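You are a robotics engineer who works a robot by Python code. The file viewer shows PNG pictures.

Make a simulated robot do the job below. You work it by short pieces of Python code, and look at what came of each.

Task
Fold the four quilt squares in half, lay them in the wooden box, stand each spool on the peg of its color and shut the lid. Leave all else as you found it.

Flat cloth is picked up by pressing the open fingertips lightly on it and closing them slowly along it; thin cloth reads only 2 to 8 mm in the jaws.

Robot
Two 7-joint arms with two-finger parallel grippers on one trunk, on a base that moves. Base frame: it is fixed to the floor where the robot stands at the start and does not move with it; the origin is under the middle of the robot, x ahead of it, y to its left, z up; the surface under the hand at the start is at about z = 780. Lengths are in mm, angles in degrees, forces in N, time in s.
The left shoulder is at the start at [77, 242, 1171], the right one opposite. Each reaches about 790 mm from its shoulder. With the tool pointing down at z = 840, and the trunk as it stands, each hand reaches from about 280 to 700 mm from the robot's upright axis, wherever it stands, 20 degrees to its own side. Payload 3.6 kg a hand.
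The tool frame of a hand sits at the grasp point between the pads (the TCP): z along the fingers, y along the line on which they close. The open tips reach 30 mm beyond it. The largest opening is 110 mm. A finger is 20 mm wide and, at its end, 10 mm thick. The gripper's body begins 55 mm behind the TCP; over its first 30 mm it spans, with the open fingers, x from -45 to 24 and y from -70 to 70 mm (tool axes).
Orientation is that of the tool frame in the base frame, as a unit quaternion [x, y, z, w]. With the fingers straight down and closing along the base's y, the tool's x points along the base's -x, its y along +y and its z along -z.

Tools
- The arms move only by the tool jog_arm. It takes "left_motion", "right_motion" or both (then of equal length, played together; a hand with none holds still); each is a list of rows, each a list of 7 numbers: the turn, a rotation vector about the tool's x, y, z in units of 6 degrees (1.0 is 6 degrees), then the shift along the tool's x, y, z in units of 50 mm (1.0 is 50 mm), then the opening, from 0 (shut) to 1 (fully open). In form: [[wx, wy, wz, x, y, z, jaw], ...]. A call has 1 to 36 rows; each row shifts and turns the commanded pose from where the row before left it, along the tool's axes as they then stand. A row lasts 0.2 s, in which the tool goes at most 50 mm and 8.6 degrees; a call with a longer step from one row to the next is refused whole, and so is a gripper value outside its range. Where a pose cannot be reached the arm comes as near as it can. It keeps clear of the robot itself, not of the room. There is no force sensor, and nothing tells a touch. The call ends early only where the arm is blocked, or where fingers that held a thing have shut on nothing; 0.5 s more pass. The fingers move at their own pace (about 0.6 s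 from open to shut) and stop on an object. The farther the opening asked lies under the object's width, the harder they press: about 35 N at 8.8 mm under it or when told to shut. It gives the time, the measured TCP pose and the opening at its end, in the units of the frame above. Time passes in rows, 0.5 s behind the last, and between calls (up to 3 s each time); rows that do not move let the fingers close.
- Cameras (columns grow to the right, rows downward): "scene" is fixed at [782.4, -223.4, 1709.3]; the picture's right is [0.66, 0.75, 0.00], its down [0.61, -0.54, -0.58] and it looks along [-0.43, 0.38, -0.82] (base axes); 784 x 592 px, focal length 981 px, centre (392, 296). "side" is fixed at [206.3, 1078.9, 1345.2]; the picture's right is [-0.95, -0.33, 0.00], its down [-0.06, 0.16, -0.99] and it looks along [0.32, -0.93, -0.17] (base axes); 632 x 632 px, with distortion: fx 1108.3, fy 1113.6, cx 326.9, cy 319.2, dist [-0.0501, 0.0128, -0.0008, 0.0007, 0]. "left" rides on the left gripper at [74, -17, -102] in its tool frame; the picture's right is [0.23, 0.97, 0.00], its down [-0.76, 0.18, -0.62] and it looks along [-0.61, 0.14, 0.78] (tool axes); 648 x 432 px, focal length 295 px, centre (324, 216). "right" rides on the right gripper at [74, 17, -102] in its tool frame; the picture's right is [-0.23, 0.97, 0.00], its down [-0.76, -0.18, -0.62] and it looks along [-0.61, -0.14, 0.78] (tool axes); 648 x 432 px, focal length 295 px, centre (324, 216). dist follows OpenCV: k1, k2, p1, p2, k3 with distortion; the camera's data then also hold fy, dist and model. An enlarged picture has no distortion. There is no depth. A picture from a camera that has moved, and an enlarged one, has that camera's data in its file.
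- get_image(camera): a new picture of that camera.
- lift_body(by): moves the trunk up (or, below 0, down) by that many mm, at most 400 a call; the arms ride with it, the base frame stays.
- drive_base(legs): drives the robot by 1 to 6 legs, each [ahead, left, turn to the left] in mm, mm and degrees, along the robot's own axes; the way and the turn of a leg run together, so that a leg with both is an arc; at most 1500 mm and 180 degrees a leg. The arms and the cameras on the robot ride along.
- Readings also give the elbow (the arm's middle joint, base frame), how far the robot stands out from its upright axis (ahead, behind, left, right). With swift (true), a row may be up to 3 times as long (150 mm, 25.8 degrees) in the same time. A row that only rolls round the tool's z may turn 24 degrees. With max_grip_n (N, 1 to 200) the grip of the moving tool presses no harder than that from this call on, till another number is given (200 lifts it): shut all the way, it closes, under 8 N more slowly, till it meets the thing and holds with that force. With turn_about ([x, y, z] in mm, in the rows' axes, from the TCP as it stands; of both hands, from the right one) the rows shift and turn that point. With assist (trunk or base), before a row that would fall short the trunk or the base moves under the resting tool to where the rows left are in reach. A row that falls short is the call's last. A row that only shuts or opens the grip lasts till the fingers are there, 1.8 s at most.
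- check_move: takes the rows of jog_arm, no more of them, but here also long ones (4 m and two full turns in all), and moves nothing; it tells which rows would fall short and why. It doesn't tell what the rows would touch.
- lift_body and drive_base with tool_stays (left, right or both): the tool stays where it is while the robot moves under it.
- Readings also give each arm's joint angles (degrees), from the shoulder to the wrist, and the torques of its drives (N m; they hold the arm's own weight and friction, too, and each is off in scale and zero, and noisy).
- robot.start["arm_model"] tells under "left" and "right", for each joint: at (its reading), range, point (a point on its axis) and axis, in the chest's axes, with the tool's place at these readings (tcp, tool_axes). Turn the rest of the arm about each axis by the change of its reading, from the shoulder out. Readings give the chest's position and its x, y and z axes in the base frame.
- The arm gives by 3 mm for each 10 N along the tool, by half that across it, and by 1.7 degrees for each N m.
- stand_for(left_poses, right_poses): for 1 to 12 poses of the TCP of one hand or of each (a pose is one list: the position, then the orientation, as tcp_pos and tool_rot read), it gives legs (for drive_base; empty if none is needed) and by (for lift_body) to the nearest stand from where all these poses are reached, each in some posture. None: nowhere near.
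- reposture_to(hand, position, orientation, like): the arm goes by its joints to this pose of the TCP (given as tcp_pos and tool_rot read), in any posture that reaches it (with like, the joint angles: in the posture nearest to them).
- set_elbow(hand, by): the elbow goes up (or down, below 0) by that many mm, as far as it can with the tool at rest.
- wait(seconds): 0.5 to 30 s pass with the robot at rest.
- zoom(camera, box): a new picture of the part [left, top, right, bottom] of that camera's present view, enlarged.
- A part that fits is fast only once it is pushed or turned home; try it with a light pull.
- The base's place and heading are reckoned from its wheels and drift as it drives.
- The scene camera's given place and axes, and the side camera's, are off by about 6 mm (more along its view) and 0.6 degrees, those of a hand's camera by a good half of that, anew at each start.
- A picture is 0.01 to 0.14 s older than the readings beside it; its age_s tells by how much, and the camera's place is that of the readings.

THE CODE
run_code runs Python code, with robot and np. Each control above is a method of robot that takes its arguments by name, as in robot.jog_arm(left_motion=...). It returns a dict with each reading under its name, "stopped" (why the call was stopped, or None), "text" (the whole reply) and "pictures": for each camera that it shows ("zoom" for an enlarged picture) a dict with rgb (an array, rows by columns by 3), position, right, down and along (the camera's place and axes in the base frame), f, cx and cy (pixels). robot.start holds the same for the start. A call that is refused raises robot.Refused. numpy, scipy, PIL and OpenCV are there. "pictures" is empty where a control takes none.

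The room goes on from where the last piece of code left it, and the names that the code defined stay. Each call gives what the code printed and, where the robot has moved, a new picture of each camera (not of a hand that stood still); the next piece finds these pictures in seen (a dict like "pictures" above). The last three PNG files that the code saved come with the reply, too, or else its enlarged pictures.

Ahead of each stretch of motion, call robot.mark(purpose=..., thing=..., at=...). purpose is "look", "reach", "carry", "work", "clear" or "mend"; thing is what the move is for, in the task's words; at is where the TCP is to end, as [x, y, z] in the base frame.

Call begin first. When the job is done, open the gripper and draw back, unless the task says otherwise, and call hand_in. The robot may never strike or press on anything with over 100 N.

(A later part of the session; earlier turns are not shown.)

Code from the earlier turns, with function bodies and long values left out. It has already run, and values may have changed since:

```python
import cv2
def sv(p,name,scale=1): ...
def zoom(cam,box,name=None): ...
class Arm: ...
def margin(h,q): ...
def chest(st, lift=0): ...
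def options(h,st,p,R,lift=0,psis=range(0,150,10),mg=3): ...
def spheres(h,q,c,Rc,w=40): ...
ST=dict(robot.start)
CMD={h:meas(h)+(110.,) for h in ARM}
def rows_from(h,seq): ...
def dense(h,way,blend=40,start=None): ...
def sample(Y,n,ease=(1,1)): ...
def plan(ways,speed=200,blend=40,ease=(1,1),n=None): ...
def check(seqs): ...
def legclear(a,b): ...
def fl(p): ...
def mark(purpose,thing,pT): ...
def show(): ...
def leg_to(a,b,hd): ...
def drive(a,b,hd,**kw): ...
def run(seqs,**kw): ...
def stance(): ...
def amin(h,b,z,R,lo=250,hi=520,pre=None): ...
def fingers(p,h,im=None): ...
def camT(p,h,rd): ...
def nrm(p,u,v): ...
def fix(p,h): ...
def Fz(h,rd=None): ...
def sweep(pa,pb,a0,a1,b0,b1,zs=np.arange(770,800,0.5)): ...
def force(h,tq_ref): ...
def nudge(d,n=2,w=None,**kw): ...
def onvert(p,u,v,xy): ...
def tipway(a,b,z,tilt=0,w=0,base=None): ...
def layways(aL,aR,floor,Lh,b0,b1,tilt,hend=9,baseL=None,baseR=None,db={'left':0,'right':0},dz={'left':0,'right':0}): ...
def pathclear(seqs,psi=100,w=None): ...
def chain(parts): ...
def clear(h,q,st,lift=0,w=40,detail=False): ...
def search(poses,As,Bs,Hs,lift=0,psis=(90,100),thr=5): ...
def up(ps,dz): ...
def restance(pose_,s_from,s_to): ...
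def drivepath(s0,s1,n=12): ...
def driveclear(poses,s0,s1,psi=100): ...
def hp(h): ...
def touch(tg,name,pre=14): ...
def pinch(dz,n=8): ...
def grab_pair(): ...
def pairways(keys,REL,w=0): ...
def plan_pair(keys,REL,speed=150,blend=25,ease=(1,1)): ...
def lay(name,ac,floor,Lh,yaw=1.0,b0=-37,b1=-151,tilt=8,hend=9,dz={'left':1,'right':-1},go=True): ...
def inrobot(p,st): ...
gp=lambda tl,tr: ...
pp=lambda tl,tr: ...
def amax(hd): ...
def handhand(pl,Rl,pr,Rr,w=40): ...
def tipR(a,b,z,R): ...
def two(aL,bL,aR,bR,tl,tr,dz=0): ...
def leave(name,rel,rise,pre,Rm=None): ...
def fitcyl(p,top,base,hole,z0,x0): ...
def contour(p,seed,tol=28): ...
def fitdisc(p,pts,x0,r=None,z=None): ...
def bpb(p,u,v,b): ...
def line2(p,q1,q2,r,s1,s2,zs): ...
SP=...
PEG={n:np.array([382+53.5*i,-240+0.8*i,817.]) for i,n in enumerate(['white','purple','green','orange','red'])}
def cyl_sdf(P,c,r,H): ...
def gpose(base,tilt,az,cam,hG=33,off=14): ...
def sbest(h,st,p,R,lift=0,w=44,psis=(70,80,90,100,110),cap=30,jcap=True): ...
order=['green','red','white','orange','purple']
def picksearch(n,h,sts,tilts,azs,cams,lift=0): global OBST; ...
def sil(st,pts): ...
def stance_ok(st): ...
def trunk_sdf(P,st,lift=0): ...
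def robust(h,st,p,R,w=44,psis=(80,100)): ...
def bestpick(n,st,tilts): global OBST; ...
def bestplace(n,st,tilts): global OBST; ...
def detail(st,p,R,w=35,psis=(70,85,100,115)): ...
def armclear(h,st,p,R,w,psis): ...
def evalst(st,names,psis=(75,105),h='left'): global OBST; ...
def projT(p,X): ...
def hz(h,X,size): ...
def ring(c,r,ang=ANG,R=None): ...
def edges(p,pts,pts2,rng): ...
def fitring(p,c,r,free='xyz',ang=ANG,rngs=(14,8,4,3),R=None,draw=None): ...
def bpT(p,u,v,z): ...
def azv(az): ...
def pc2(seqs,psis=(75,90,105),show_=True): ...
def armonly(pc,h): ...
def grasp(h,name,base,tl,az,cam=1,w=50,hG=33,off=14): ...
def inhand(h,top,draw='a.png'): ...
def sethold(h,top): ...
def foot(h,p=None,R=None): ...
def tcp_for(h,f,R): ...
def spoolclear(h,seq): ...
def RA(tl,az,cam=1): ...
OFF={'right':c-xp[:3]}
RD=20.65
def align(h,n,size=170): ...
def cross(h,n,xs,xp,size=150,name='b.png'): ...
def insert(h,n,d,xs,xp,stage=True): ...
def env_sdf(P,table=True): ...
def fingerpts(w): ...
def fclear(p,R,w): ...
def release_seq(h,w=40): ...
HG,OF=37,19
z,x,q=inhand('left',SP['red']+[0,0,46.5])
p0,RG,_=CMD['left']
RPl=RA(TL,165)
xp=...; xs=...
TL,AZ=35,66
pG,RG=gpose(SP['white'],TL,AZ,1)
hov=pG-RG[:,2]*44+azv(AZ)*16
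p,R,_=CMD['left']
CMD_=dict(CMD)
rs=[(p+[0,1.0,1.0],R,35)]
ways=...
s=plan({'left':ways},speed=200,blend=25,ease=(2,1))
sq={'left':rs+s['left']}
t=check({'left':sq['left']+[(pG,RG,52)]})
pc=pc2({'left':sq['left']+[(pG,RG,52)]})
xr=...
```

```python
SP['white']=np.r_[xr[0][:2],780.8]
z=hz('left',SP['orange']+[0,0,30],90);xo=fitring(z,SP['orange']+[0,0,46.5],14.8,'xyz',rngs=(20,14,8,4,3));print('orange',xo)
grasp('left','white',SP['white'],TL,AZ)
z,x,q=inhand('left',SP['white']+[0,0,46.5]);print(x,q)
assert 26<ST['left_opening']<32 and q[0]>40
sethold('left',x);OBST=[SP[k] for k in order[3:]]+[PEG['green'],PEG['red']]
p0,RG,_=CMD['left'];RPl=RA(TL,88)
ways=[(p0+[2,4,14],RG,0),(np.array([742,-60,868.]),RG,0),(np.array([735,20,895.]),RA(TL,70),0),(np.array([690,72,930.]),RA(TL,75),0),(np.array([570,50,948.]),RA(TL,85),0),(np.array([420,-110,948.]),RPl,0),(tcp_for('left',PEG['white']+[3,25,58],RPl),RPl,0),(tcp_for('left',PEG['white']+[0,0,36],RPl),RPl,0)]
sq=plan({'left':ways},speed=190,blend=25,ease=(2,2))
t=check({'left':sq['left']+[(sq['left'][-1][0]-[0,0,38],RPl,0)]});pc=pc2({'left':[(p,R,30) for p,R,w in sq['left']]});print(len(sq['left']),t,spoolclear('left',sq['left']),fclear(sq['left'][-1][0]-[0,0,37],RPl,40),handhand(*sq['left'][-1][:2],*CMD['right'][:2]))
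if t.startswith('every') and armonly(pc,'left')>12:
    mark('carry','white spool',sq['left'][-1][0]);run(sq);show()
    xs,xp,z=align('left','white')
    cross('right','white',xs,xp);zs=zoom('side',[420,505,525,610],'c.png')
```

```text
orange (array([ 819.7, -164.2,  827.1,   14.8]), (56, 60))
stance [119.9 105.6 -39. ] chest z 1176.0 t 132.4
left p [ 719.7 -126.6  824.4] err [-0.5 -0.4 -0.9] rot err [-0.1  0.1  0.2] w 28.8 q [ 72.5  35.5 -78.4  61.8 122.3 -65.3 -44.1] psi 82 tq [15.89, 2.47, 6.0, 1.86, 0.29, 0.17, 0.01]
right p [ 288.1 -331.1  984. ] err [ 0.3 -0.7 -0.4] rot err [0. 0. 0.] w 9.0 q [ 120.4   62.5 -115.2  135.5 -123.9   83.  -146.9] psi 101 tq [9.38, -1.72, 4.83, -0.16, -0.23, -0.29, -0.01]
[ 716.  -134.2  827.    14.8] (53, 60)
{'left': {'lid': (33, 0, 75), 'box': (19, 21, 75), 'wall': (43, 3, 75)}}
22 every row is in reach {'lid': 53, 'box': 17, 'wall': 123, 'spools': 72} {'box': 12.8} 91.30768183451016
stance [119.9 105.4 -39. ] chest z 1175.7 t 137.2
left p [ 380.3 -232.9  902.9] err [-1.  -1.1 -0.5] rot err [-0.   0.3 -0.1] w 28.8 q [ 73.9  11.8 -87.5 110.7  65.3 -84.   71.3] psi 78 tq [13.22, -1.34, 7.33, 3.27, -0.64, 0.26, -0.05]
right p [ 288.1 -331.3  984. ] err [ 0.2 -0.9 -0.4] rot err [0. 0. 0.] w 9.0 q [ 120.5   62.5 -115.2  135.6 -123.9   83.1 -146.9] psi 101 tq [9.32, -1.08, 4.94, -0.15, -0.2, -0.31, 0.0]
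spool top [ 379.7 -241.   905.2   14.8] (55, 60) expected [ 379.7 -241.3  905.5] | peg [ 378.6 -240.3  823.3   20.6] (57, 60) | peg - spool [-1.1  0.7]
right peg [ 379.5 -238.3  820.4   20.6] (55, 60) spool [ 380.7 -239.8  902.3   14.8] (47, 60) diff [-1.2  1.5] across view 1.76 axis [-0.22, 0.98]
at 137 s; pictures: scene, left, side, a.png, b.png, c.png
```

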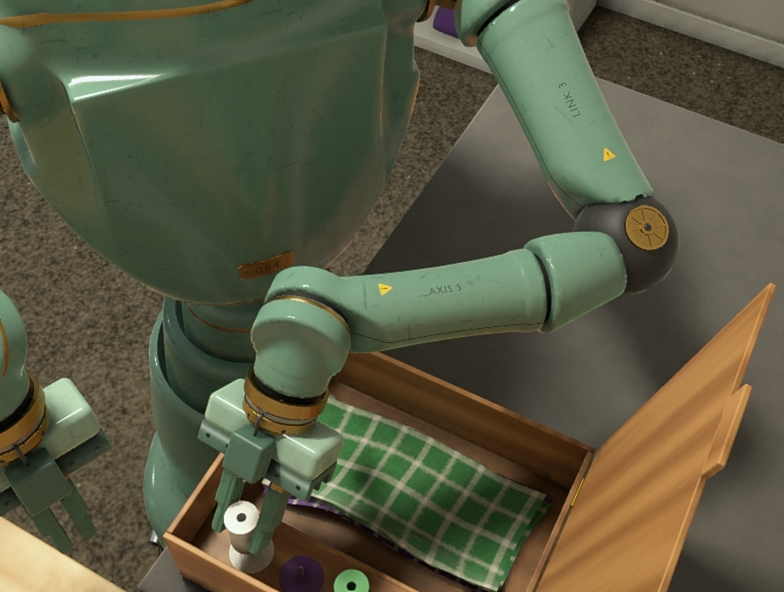

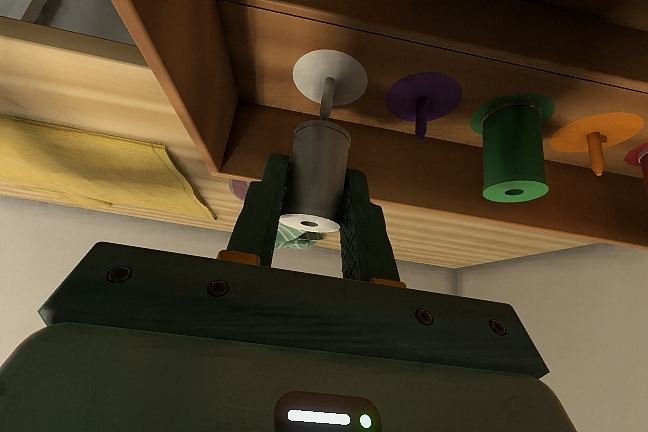

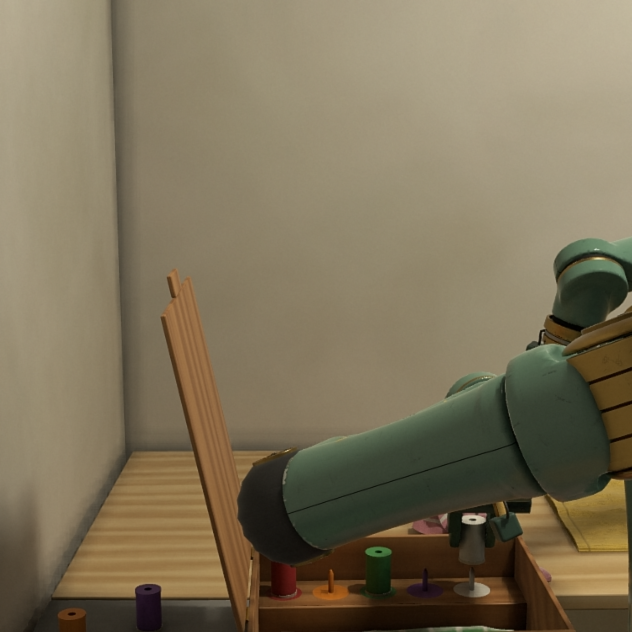

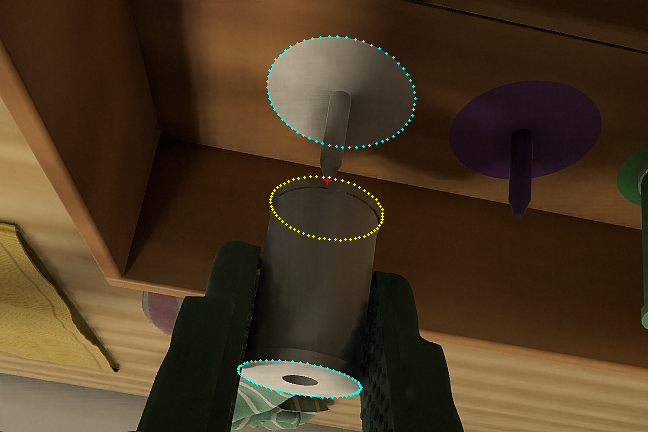

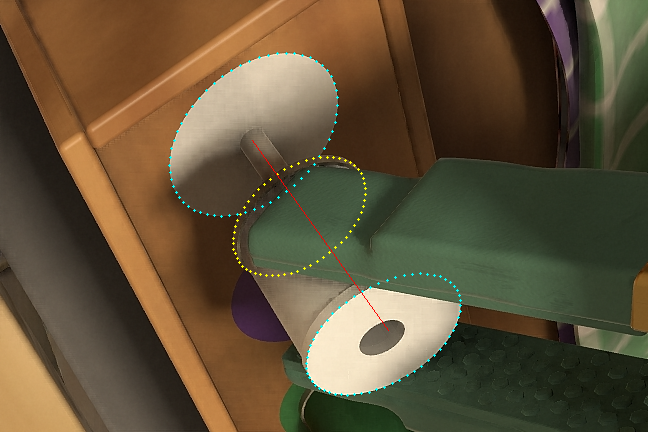

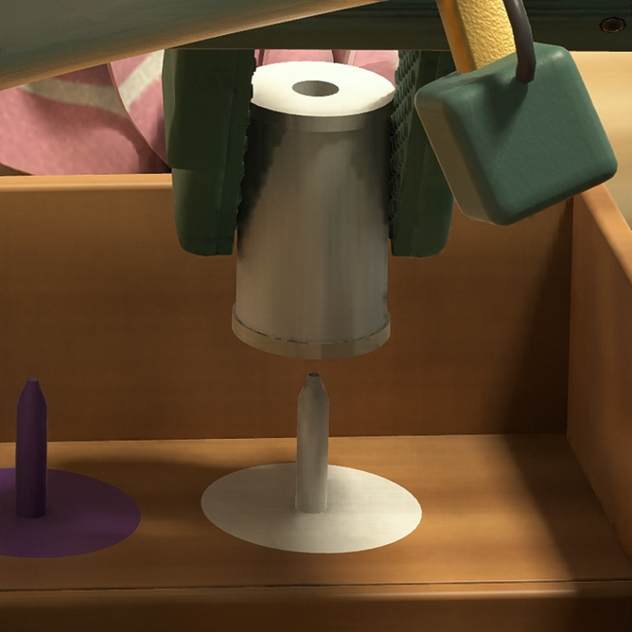

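```python
ok=insert('left','white',[-0.9,1.1],xs,xp);show()
zs=zoom('side',[420,505,525,610],'c.png')
SP['orange']=np.r_[xo[0][:2],780.8];OBST=[SP['purple']];st=stance()
for tl in (35,40,45,50):
    print(tl,{az:(round(armclear('left',st,*gpose(SP['orange'],tl,az,1),44,(70,85,100))),fclear(*gpose(SP['orange'],tl,az,1),48).get('wall')) for az in (105,110,115,120,125,130)})
```

```text
half way: give [0.6 0.8 0.1] spool [ 379.4 -239.4  885.9   14.8] (53, 60) slip [-0.  -0.  -0.4]
home: give [0.8 1.1 0.8]
stance [119.9 105.4 -39. ] chest z 1175.6 t 139.4
left p [ 380.2 -230.8  867.6] err [-0.2 -0.   0.3] rot err [-0.1  0.2 -0.1] w 28.8 q [ 70.5  12.3 -90.2 108.3  59.3 -79.4  69.5] psi 78 tq [12.28, -1.15, 6.62, 3.11, -0.42, 0.19, -0.03]
right p [ 288.  -331.3  984. ] err [ 0.1 -0.9 -0.4] rot err [0. 0. 0.] w 9.0 q [ 120.5   62.5 -115.2  135.6 -123.9   83.1 -146.9] psi 101 tq [9.44, -1.36, 4.73, -0.13, -0.22, -0.31, -0.01]
35 {105: (7, 5.4), 110: (11, 8.5), 115: (15, 12.0), 120: (20, 15.9), 125: (14, 17.9), 130: (7, 18.8)}
40 {105: (8, 6.9), 110: (13, 10.6), 115: (18, 14.6), 120: (23, 17.3), 125: (20, 17.8), 130: (11, 18.6)}
45 {105: (10, 8.4), 110: (15, 12.6), 115: (20, 17.0), 120: (26, 17.2), 125: (19, 17.7), 130: (10, 18.4)}
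50 {105: (11, 9.9), 110: (17, 14.5), 115: (23, 16.9), 120: (29, 17.1), 125: (19, 17.6), 130: (8, 18.4)}
at 139 s; pictures: scene, left, side, a.png, c.png
```

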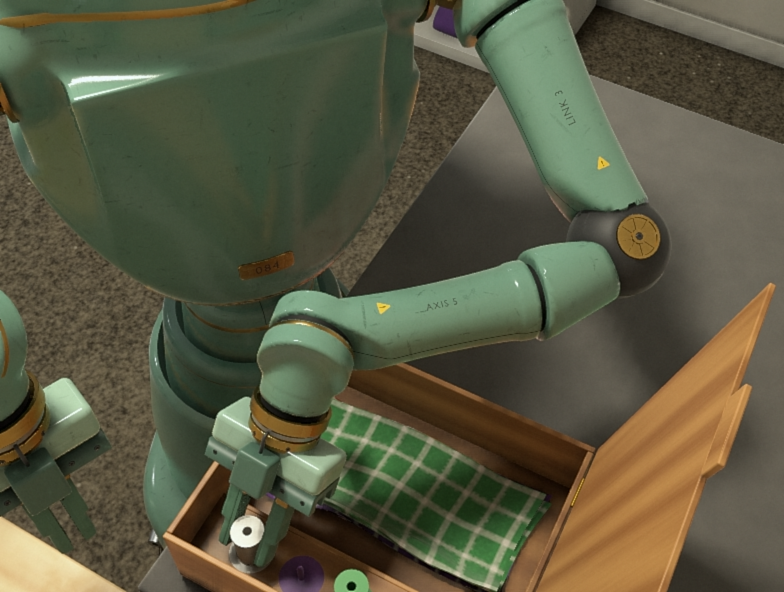

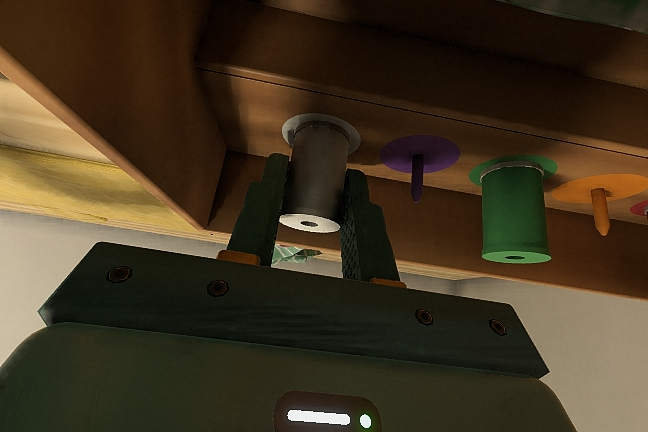

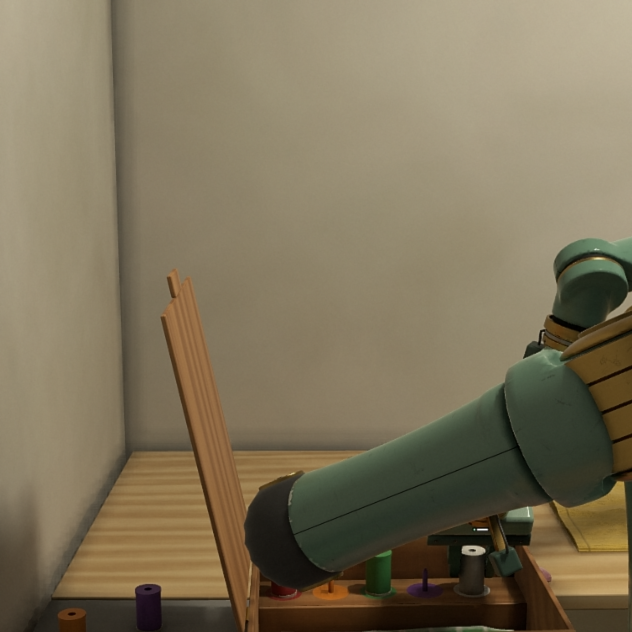

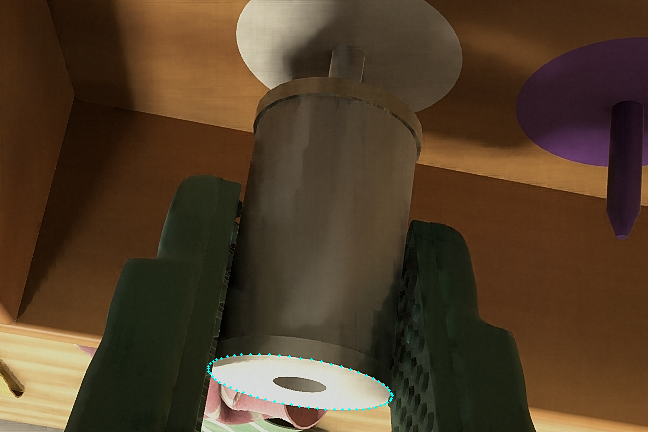

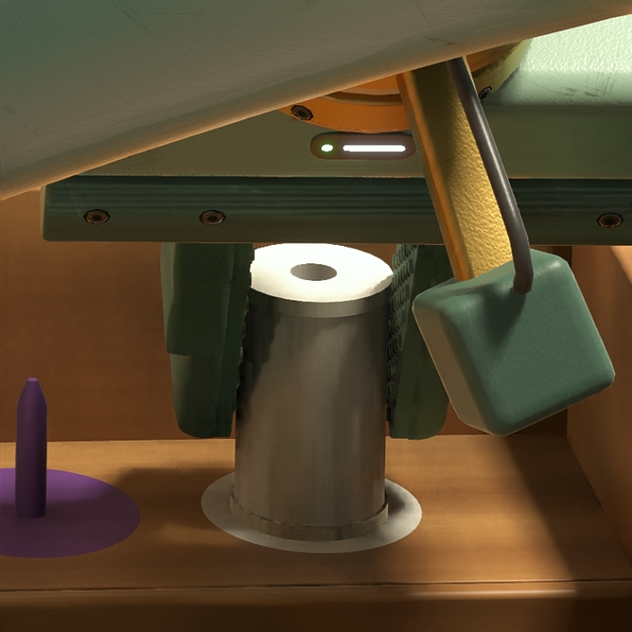

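```python
OBST=[SP[k] for k in order[3:]]+[PEG['green'],PEG['red'],PEG['white']]
TL,AZ=40,119
pG,RG=gpose(SP['orange'],TL,AZ,1);hov=pG-RG[:,2]*36+azv(100)*26
p,R,_=CMD['left']
CMD_=dict(CMD);rs=release_seq('left');CMD['left']=rs[-1]
ways=[(p-R[:,2]*55,R,40),(np.array([430,-110,940.]),RA(35,92),44),(np.array([570,55,935.]),RA(35,100),48),(np.array([710,70,910.]),RA(38,105),48),(np.array([785,-30,880.]),RA(TL,112),48),(hov,RG,48)]
s=plan({'left':ways},speed=200,blend=25,ease=(2,2));CMD.update(CMD_)
sq={'left':rs+s['left']}
t=check({'left':sq['left']+[((pG+hov)/2,RG,48),(pG,RG,48)]});pc=pc2({'left':sq['left']+[(pG,RG,48)]},(68,80,95));print(len(sq['left']),t)
if t.startswith('every') and armonly(pc,'left')>14:
    mark('clear','white spool',p-R[:,2]*55);run({'left':rs})
    mark('reach','orange spool',pG);run(s);show()
    z=hz('left',SP['orange']+[0,0,30],110);im=z['rgb'].copy()
    xr=fitring(z,SP['orange']+[0,0,46.5],14.8,'xyz',rngs=(12,8,4,3),draw=im);print(xr);sv(im,'a.png')
```

```text
{'left': {'lid': (25, 21, 68), 'box': (17, 0, 68), 'wall': (20, 22, 68), 'spools': (2, 0, 68)}}
22 left hand would fall short: row 10 (row 10: joint 4 at its end (1 is at the shoulder); short by 42.0 mm and 2.0 degrees; another posture of the arm reaches the last pose; with assist the robot looks for a place from which the rows are in reach)
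at 139 s; pictures: scene, side
```

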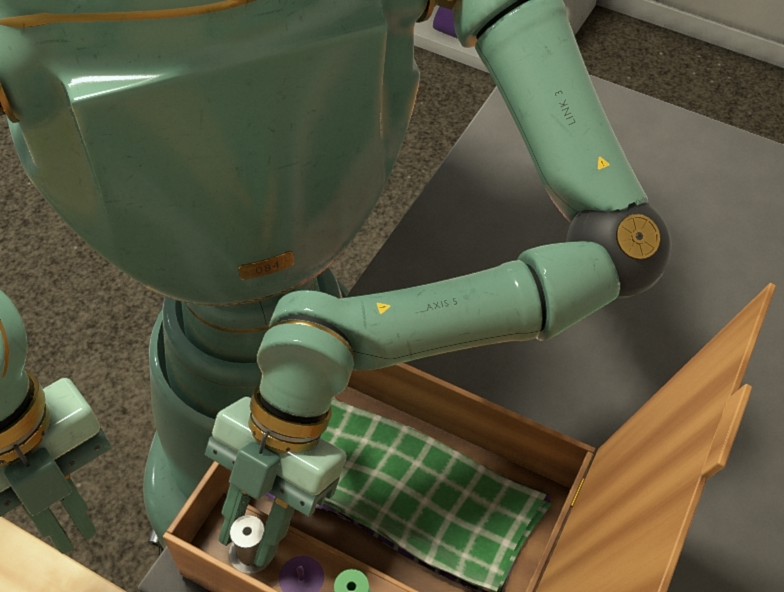

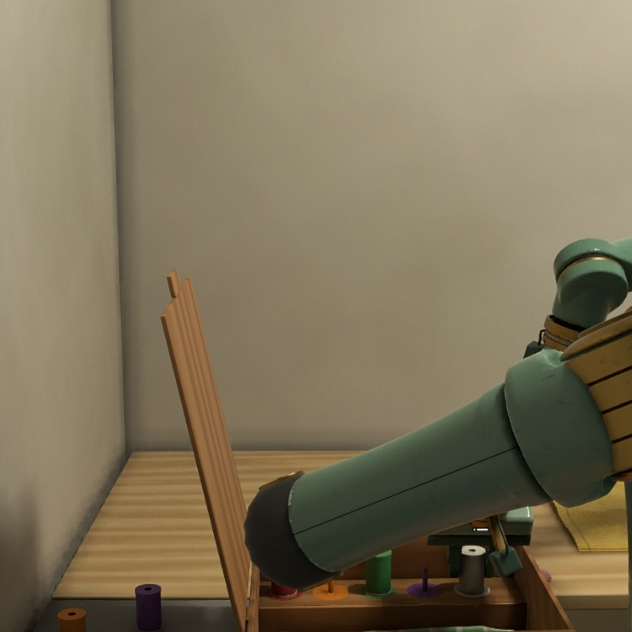

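```python
CMD_=dict(CMD);rs=release_seq('left');CMD['left']=rs[-1]
ways=[(p-R[:,2]*55,R,40),(np.array([490,-125,935.]),RA(32,88),44),(np.array([595,45,930.]),RA(28,88),48),(np.array([715,55,905.]),RA(35,100),48),(np.array([785,-30,880.]),RA(TL,112),48),(hov,RG,48)]
s=plan({'left':ways},speed=200,blend=25,ease=(2,2));CMD.update(CMD_)
sq={'left':rs+s['left']}
t=check({'left':sq['left']+[((pG+hov)/2,RG,48),(pG,RG,48)]});pc=pc2({'left':sq['left']+[(pG,RG,48)]},(68,80,95));print(len(sq['left']),t)
if t.startswith('every') and armonly(pc,'left')>14:
    mark('clear','white spool',p-R[:,2]*55);run({'left':rs})
    mark('reach','orange spool',pG);run(s);show()
    z=hz('left',SP['orange']+[0,0,30],110);im=z['rgb'].copy()
    xr=fitring(z,SP['orange']+[0,0,46.5],14.8,'xyz',rngs=(12,8,4,3),draw=im);print(xr);sv(im,'a.png')
```

```text
{'left': {'lid': (25, 20, 68), 'box': (17, 0, 68), 'wall': (20, 21, 68), 'spools': (2, 0, 68)}}
21 every row is in reach
stance [120.  105.6 -39. ] chest z 1175.8 t 144.5
left p [ 799.1 -110.4  851.1] err [-0.5  0.1 -1. ] rot err [-0.   0.2 -0.1] w 46.8 q [ 72.3  43.1 -79.2  76.   73.9 -45.3  28.7] psi 84 tq [17.19, 2.43, 7.63, 1.91, -0.32, 0.37, 0.07]
right p [ 288.1 -331.2  984. ] err [ 0.2 -0.8 -0.4] rot err [0. 0. 0.] w 9.0 q [ 120.5   62.5 -115.2  135.6 -123.9   83.  -146.9] psi 101 tq [9.16, -1.09, 4.86, -0.24, -0.17, -0.34, -0.03]
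(array([ 821.3, -165.4,  827.4,   14.8]), (58, 60))
at 144 s; pictures: scene, left, side, a.png
```

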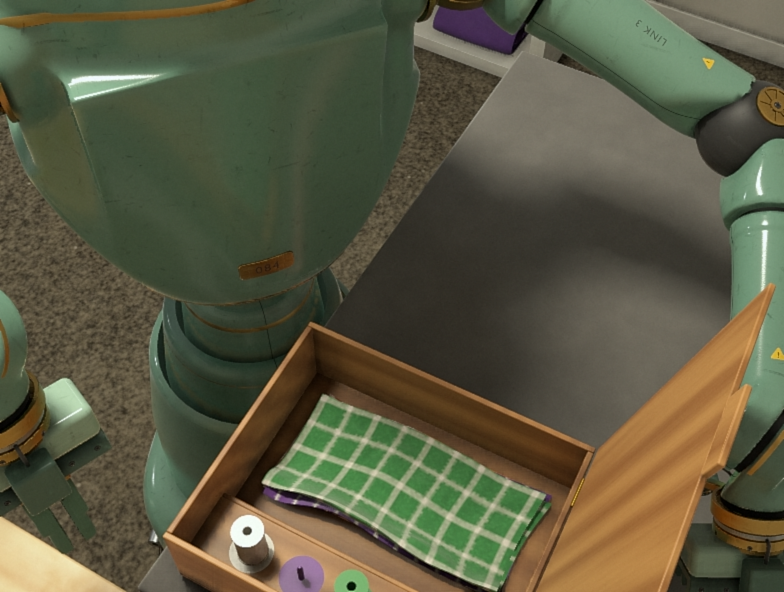

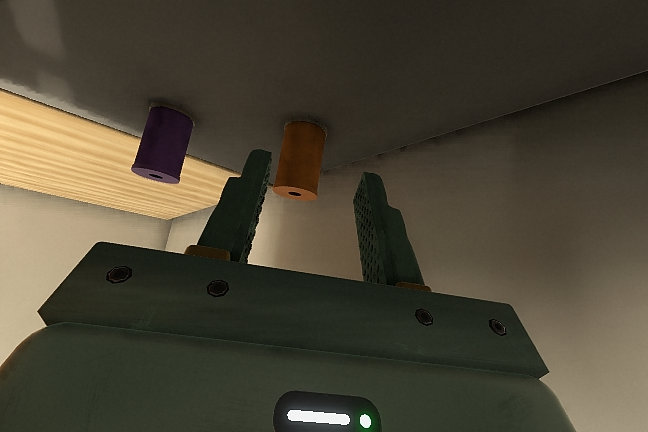

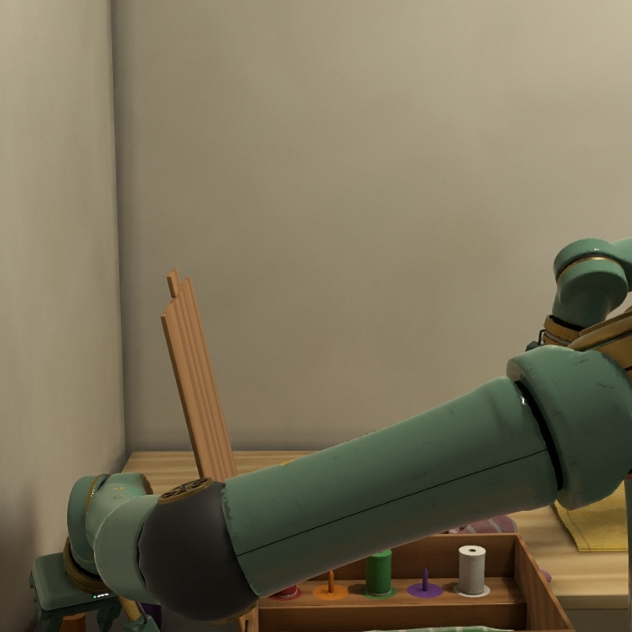

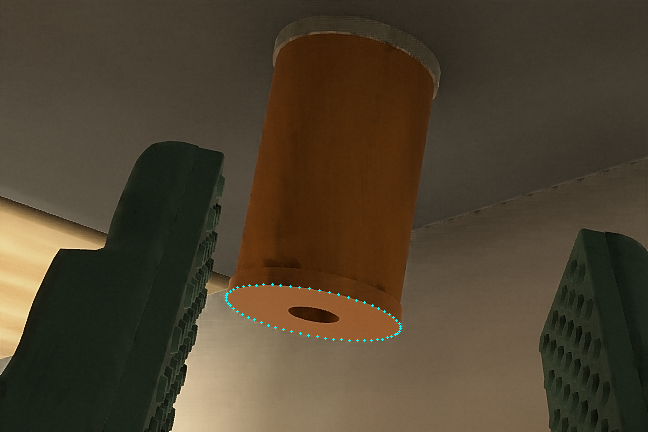

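```python
SP['orange']=np.r_[xr[0][:2],780.8]
z=hz('left',SP['purple']+[0,0,30],90);xo=fitring(z,SP['purple']+[0,0,46.5],14.8,'xyz',rngs=(20,14,8,4,3));print('purple',xo);SP['purple']=np.r_[xo[0][:2],780.8]
grasp('left','orange',SP['orange'],TL,AZ,w=48)
z,x,q=inhand('left',SP['orange']+[0,0,46.5],'d.png');print(x,q)
assert 26<ST['left_opening']<32 and q[0]>35 and np.linalg.norm(x[:3]-SP['orange']-[0,0,46.5])<3.5
sethold('left',x);OBST=[SP['purple'],PEG['green'],PEG['red'],PEG['white']]
p0,RG,_=CMD['left'];RPl=RA(TL,91.5)
ways=[(p0+[-2,4,14],RG,0),(np.array([797,-100,868.]),RG,0),(np.array([780,-25,890.]),RA(TL,108),0),(np.array([715,55,925.]),RA(TL,85),0),(np.array([600,38,945.]),RA(TL,80),0),(np.array([540,-110,945.]),RPl,0),(tcp_for('left',PEG['orange']+[0,25,60],RPl),RPl,0),(tcp_for('left',PEG['orange']+[0,0,36],RPl),RPl,0)]
sq=plan({'left':ways},speed=190,blend=25,ease=(2,2))
t=check({'left':sq['left']+[(sq['left'][-1][0]-[0,0,38],RPl,0)]});pc=pc2({'left':[(p,R,30) for p,R,w in sq['left']]},(68,80,95));print(len(sq['left']),t,spoolclear('left',sq['left']),fclear(sq['left'][-1][0]-[0,0,37],RPl,36))
if t.startswith('every') and armonly(pc,'left')>12:
    mark('carry','orange spool',sq['left'][-1][0]);run(sq);show()
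    xs,xp,z=align('left','orange')
    sv(hz('right',xp[:3]+OFF['right']+[0,0,42],170),'b.png');zs=zoom('side',[280,505,385,610],'c.png')
```

```text
purple (array([ 750. , -230.1,  828. ,   14.8]), (59, 60))
stance [119.9 105.5 -39. ] chest z 1175.8 t 147.1
left p [ 816.8 -157.8  823.6] err [-0.2 -0.2 -0.9] rot err [ 0.1  0.3 -0. ] w 29.2 q [ 72.3  30.4 -78.2  56.3  78.9 -41.6  16.8] psi 81 tq [16.93, 2.88, 6.03, 1.91, -0.1, 0.31, -0.07]
right p [ 288.1 -331.2  984. ] err [ 0.2 -0.8 -0.4] rot err [0. 0. 0.] w 9.0 q [ 120.4   62.5 -115.2  135.6 -123.9   83.  -146.9] psi 101 tq [9.38, -1.79, 4.92, -0.17, -0.21, -0.31, 0.0]
[ 822.1 -167.1  826.6   14.8] (56, 60)
{'left': {'lid': (24, 13, 68), 'box': (21, 20, 68), 'wall': (23, 0, 68), 'spools': (14, 20, 68)}}
21 every row is in reach {'lid': 33, 'box': 17, 'wall': 39, 'spools': 23} {'box': 13.6, 'spools': 5.5}
stance [120.  105.5 -39. ] chest z 1175.6 t 151.8
left p [ 539.  -225.   901.1] err [-0.1 -0.1 -0.9] rot err [-0.1  0.2 -0.2] w 29.2 q [ 72.6  28.4 -79.9 102.3  67.5 -64.5  44.4] psi 77 tq [14.84, 0.51, 7.53, 2.54, -0.39, 0.53, -0.02]
right p [ 288.1 -331.2  984. ] err [ 0.2 -0.8 -0.4] rot err [0. 0. 0.] w 9.0 q [ 120.5   62.5 -115.2  135.6 -123.9   83.1 -146.9] psi 101 tq [9.2, -1.15, 4.89, -0.16, -0.2, -0.32, -0.02]
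spool top [ 538.7 -233.2  904.5   14.8] (55, 60) expected [ 539.4 -235.7  904.2] | peg [ 540.4 -235.7  823.    20.6] (58, 60) | peg - spool [ 1.6 -2.5]
at 152 s; pictures: scene, left, side, a.png, b.png, c.png
```

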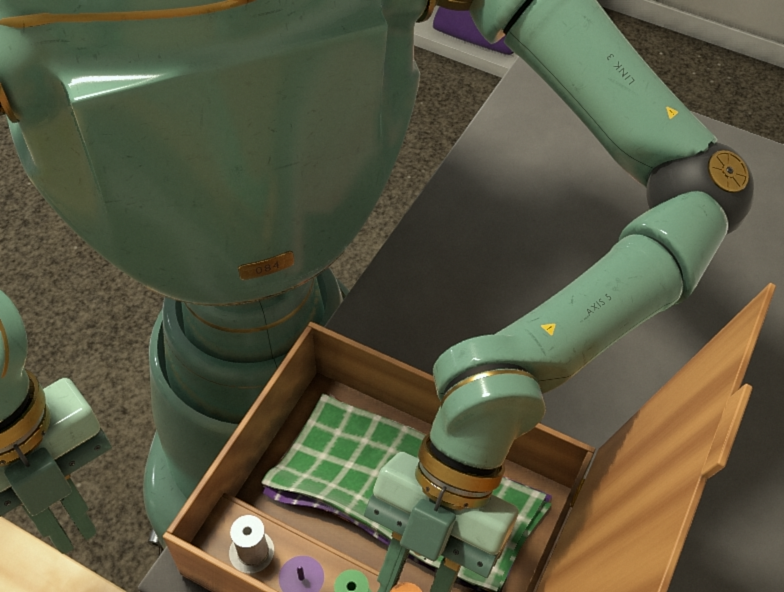

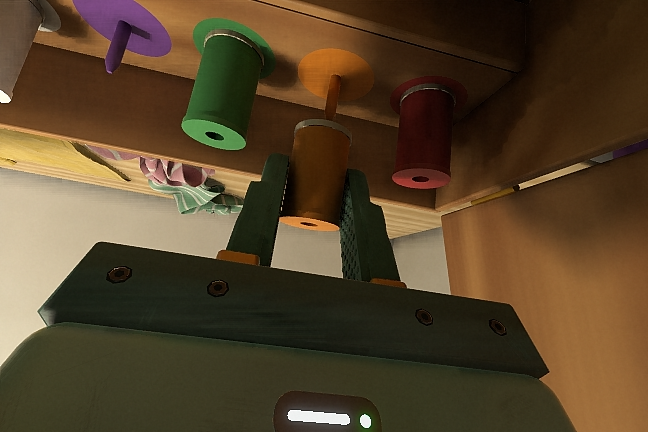

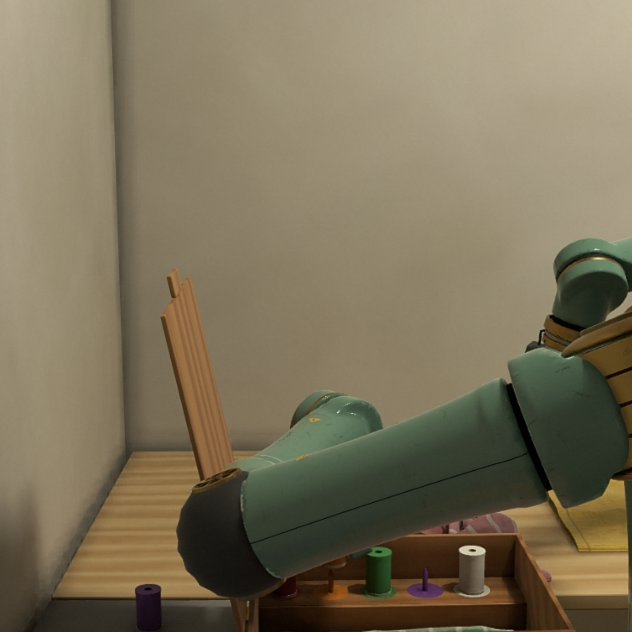

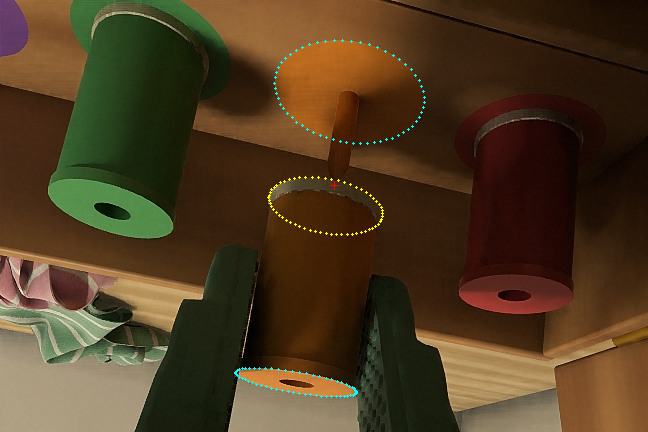

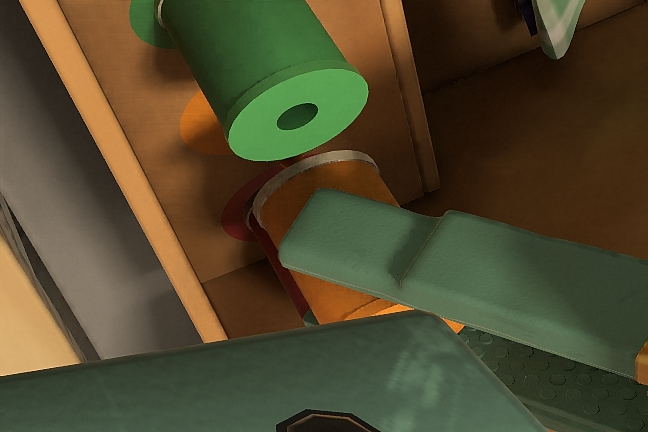

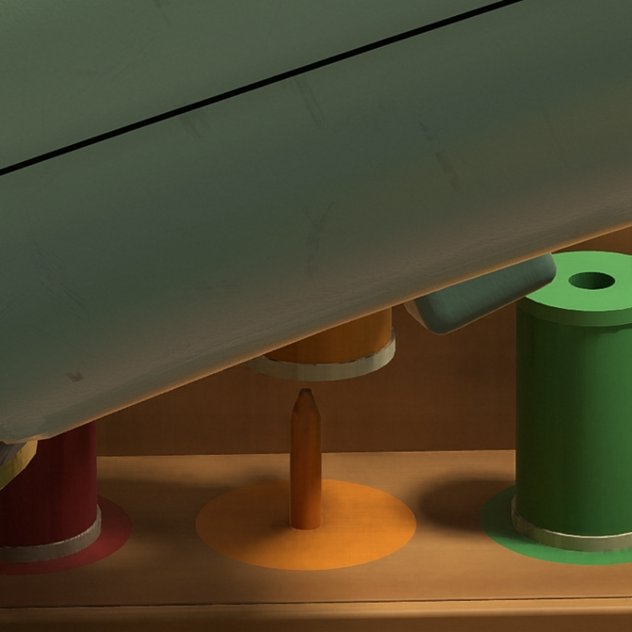

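```python
z=hz('right',xp[:3]+OFF['right']+[0,0,30],120);im=z['rgb'].copy()
pg=np.array([540.6,-230.8,818.7])
angs=np.radians(np.arange(125,280,4))
s2,q=fitring(z,pg+[-1.6,2,xs[2]-46.5-xp[2]],14.8,'xy',ang=angs,rngs=(10,6,4,3),draw=im);print(s2,q,'diff',pg[:2]-s2[:2])
for u in projT(z,ring(pg,RD)): cv2.circle(im,(int(round(u[0])),int(round(u[1]))),1,(255,0,0),-1)
sv(im,'b.png')
```

```text
[ 538.3 -230.6  853.7   14.8] (39, 39) diff [ 2.3 -0.2]
at 152 s; pictures: b.png
```

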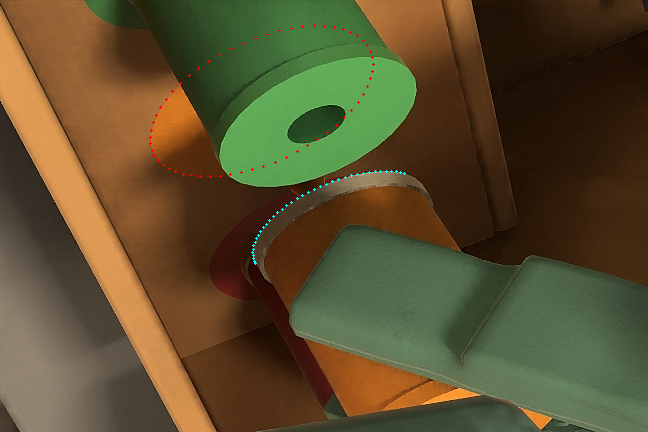

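```python
ok=insert('left','orange',[1.9,-0.9],xs,xp);show()
sv(hz('left',xp[:3]+[0,0,20],170),'c.png')
OBST=[]
def evalR(st):
    out=[]
    for tl in (25,30,35,40):
        for cam in (-1,):
            pk=max((round(armclear('right',st,*gpose(SP['purple'],tl,az,cam),48,(80,95,110))),az) for az in (-60,-70,-80,-90,-100,-110))
            pl=round(armclear('right',st,*gpose(PEG['purple'],tl,-90,cam),36,(80,95,110)))
            out.append((tl,pk,pl))
    return out
for hd in (-10,0,10,20):
    for b in (-10,30,70):
        st=(145 if abs(hd)<15 else 138,b,hd);print(st,stance_ok(st),round(legclear(*st[:2])),evalR(st))
```

```text
half way: give [ 0.5 -0.8  0.1] spool [ 538.2 -217.   888.8   14.8] (28, 60) slip [-3.6 20.4  3.5]
resists
stance [120.2 105.3 -39. ] chest z 1175.2 t 153.2
left p [ 541.4 -226.7  882.2] err [ 0.4 -0.9 -0.8] rot err [ 0.1  0.2 -0.1] w 29.2 q [ 71.7  28.  -81.5 100.1  65.4 -61.2  43.1] psi 78 tq [15.34, -0.5, 7.71, 2.85, -0.38, 0.5, 0.02]
right p [ 288.2 -331.3  983.9] err [ 0.3 -1.  -0.5] rot err [0. 0. 0.] w 9.0 q [ 120.6   62.5 -115.2  135.6 -123.8   83.1 -147. ] psi 101 tq [9.76, -1.21, 4.87, -0.16, -0.19, -0.31, -0.01]
(145, -10, -10) (36, 16) 45 [(25, (8, -100), 17), (30, (21, -110), 19), (35, (27, -110), 22), (40, (28, -110), 24)]
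(145, 30, -10) (43, 16) 79 [(25, (2, -110), 19), (30, (16, -110), 18), (35, (27, -110), 18), (40, (25, -110), 20)]
(145, 70, -10) (50, 16) 114 [(25, (-4, -110), 10), (30, (9, -110), 10), (35, (18, -110), 11), (40, (15, -110), 14)]
(145, -10, 0) (36, 28) 45 [(25, (19, -90), 6), (30, (32, -100), 9), (35, (37, -100), 12), (40, (37, -100), 15)]
(145, 30, 0) (36, 28) 79 [(25, (14, -100), 10), (30, (27, -100), 14), (35, (37, -100), 18), (40, (36, -100), 22)]
(145, 70, 0) (36, 28) 114 [(25, (6, -100), 16), (30, (18, -100), 18), (35, (28, -100), 19), (40, (28, -100), 22)]
(145, -10, 10) (20, 16) 45 [(25, (27, -90), -99), (30, (39, -90), -99), (35, (45, -90), 5), (40, (47, -90), 7)]
(145, 30, 10) (20, 16) 79 [(25, (19, -90), -99), (30, (31, -90), 7), (35, (41, -90), 12), (40, (43, -90), 16)]
(145, 70, 10) (20, 16) 114 [(25, (12, -100), 10), (30, (24, -100), 15), (35, (35, -100), 17), (40, (37, -100), 16)]
(138, -10, 20) (13, 12) 48 [(25, (29, -90), -99), (30, (41, -90), -99), (35, (47, -80), -99), (40, (49, -80), 7)]
(138, 30, 20) (13, 12) 82 [(25, (20, -90), -99), (30, (32, -90), 6), (35, (42, -90), 9), (40, (47, -90), 7)]
(138, 70, 20) (15, 12) 117 [(25, (12, -100), 8), (30, (24, -100), 6), (35, (35, -100), 6), (40, (38, -90), 5)]
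at 153 s; pictures: scene, left, side, a.png, c.png
```

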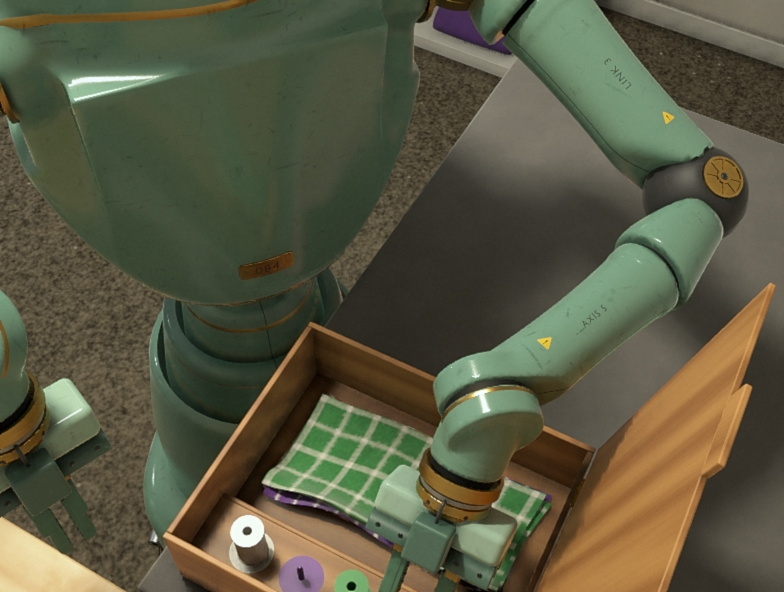

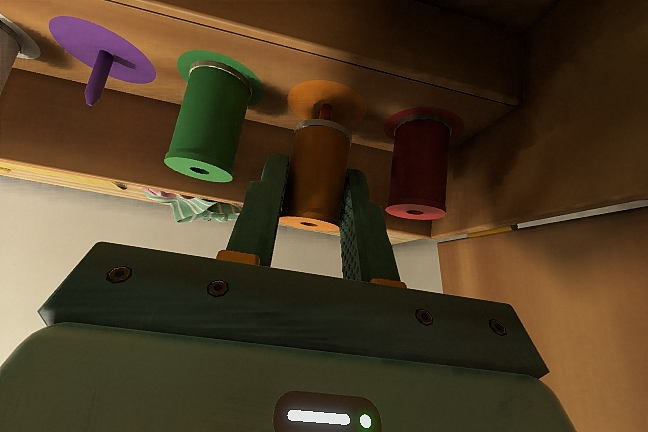

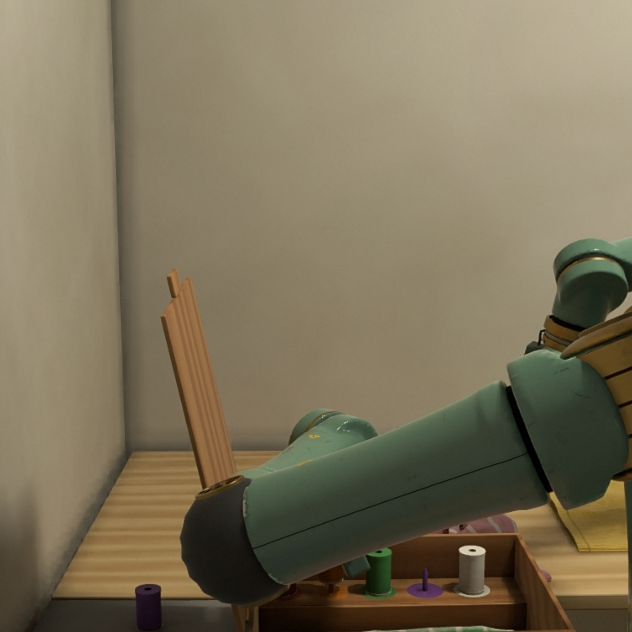

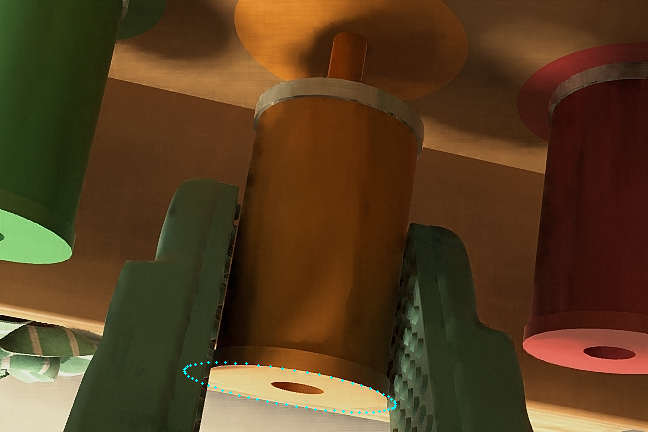

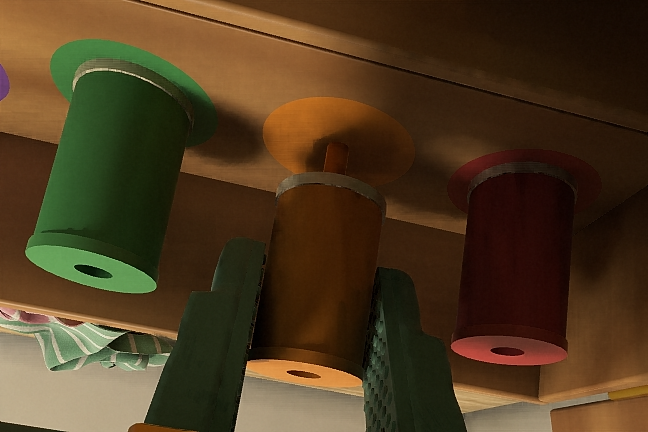

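```python
p,R,w=CMD['left'];mark('work','orange spool',p-[0,0,16.8])
run(plan({'left':[(p-[0,0,16.8],R,w)]},n=3,ease=(0,1)));show()
sv(hz('left',xp[:3]+[0,0,20],150),'a.png')
HINGE=np.array([627.5,-146,878.]);HB=azv(91.4);HA=azv(1.4)
def lidpose(th,phi,rt=322,db=0,dn=0):
    """th: lid angle from shut; fingertip centre at radius rt"""
    t=np.radians(th);rad=-np.cos(t)*HA+np.sin(t)*np.array([0,0,1.]);nrm_=np.sin(t)*HA+np.cos(t)*np.array([0,0,1.])
    f=np.radians(phi);z=-rad*np.cos(f)+HB*np.sin(f);x=rad*np.sin(f)+HB*np.cos(f);R=np.stack([x,np.cross(z,x),z],1)
    return HINGE+rad*rt+HB*db+nrm_*dn-30*z,R
def lidtrack(st,phi,psi_list=range(40,141,10),ths=(102,85,70,55,40,25,12,0),v=False):
    worst=99
    for th in ths:
        p,R=lidpose(th,phi);row=[]
        for ps,q in options('right',st,p,R,0,psi_list,mg=-20):
            if q[5]<0 or q[1]>125 or q[0]<-66: continue
            c,Rc=chest(st);P,r,n=spheres('right',q,c,Rc,20);d=env_sdf(P)
            sc=min(margin('right',q).min()*1.5,(trunk_sdf(P[:-5],st)-r[:-5]).min()-25,(d['wood']-r).min(),(d['wall']-r).min())
            row.append((round(sc),ps,q.round().astype(int).tolist()))
        if v: print(th,[r for r in row if r[1] in (60,90,120)])
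        worst=min(worst,max([r[0] for r in row if 70<=r[1]<=110] or [-99]))
    return worst
for st in [(145,40,0),(145,70,0),(145,70,8),(100,60,0),(60,60,0),(60,60,-15),(100,80,-15)]:
    print(st,{phi:lidtrack(st,phi) for phi in (35,45,55,65)})
lidtrack((145,70,0),55,v=True)
```

```text
stance [120.  105.5 -39. ] chest z 1175.4 t 153.9
left p [ 540.9 -226.4  866.8] err [-0.1 -0.6  0.6] rot err [-0.1  0.2 -0.2] w 29.2 q [ 69.9  27.6 -81.9  98.6  63.4 -59.3  42. ] psi 78 tq [13.29, 0.97, 6.25, 2.79, -0.18, 0.27, 0.04]
right p [ 288.  -331.2  984.1] err [ 0.1 -0.8 -0.3] rot err [0. 0. 0.] w 9.0 q [ 120.6   62.5 -115.2  135.6 -123.8   83.1 -147. ] psi 101 tq [9.24, -1.67, 4.73, -0.27, -0.23, -0.33, 0.0]
(145, 40, 0) {35: -99, 45: -99, 55: -99, 65: -99}
(145, 70, 0) {35: -99, 45: -99, 55: -99, 65: -99}
(145, 70, 8) {35: -99, 45: -99, 55: -99, 65: -99}
(100, 60, 0) {35: -99, 45: -99, 55: -99, 65: -7}
(60, 60, 0) {35: -99, 45: -99, 55: -99, 65: -99}
(60, 60, -15) {35: -99, 45: -99, 55: -99, 65: -99}
(100, 80, -15) {35: -99, 45: -99, 55: -99, 65: -99}
102 [(58, 60, [100, 43, -60, 61, -92, 126, -94]), (70, 90, [120, 45, -100, 61, -60, 112, -99]), (14, 120, [137, 38, -138, 61, -32, 107, -112])]
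85 [(66, 60, [91, 64, -50, 100, -78, 101, -80]), (38, 90, [145, 66, -120, 100, -47, 83, -92]), (46, 90, [-35, 114, 60, 100, -47, 83, -92]), (-23, 120, [170, 49, -162, 100, -17, 78, -115])]
70 [(28, 60, [52, 80, -11, 125, -70, 84, -79]), (28, 90, [23, 107, 3, 125, -40, 65, -98])]
55 [(-2, 60, [-43, 69, 80, 146, -64, 71, -92]), (-2, 60, [137, 111, -100, 146, -64, 71, -92]), (-2, 90, [71, 119, -50, 146, -32, 52, -118])]
40 []
25 []
12 [(6, 60, [-52, -3, 47, 140, -92, 106, 155])]
0 [(22, 60, [-48, -4, 38, 123, -96, 111, 128]), (8, 90, [-61, 18, 24, 123, -68, 83, 123])]
at 154 s; pictures: scene, left, side, a.png
```

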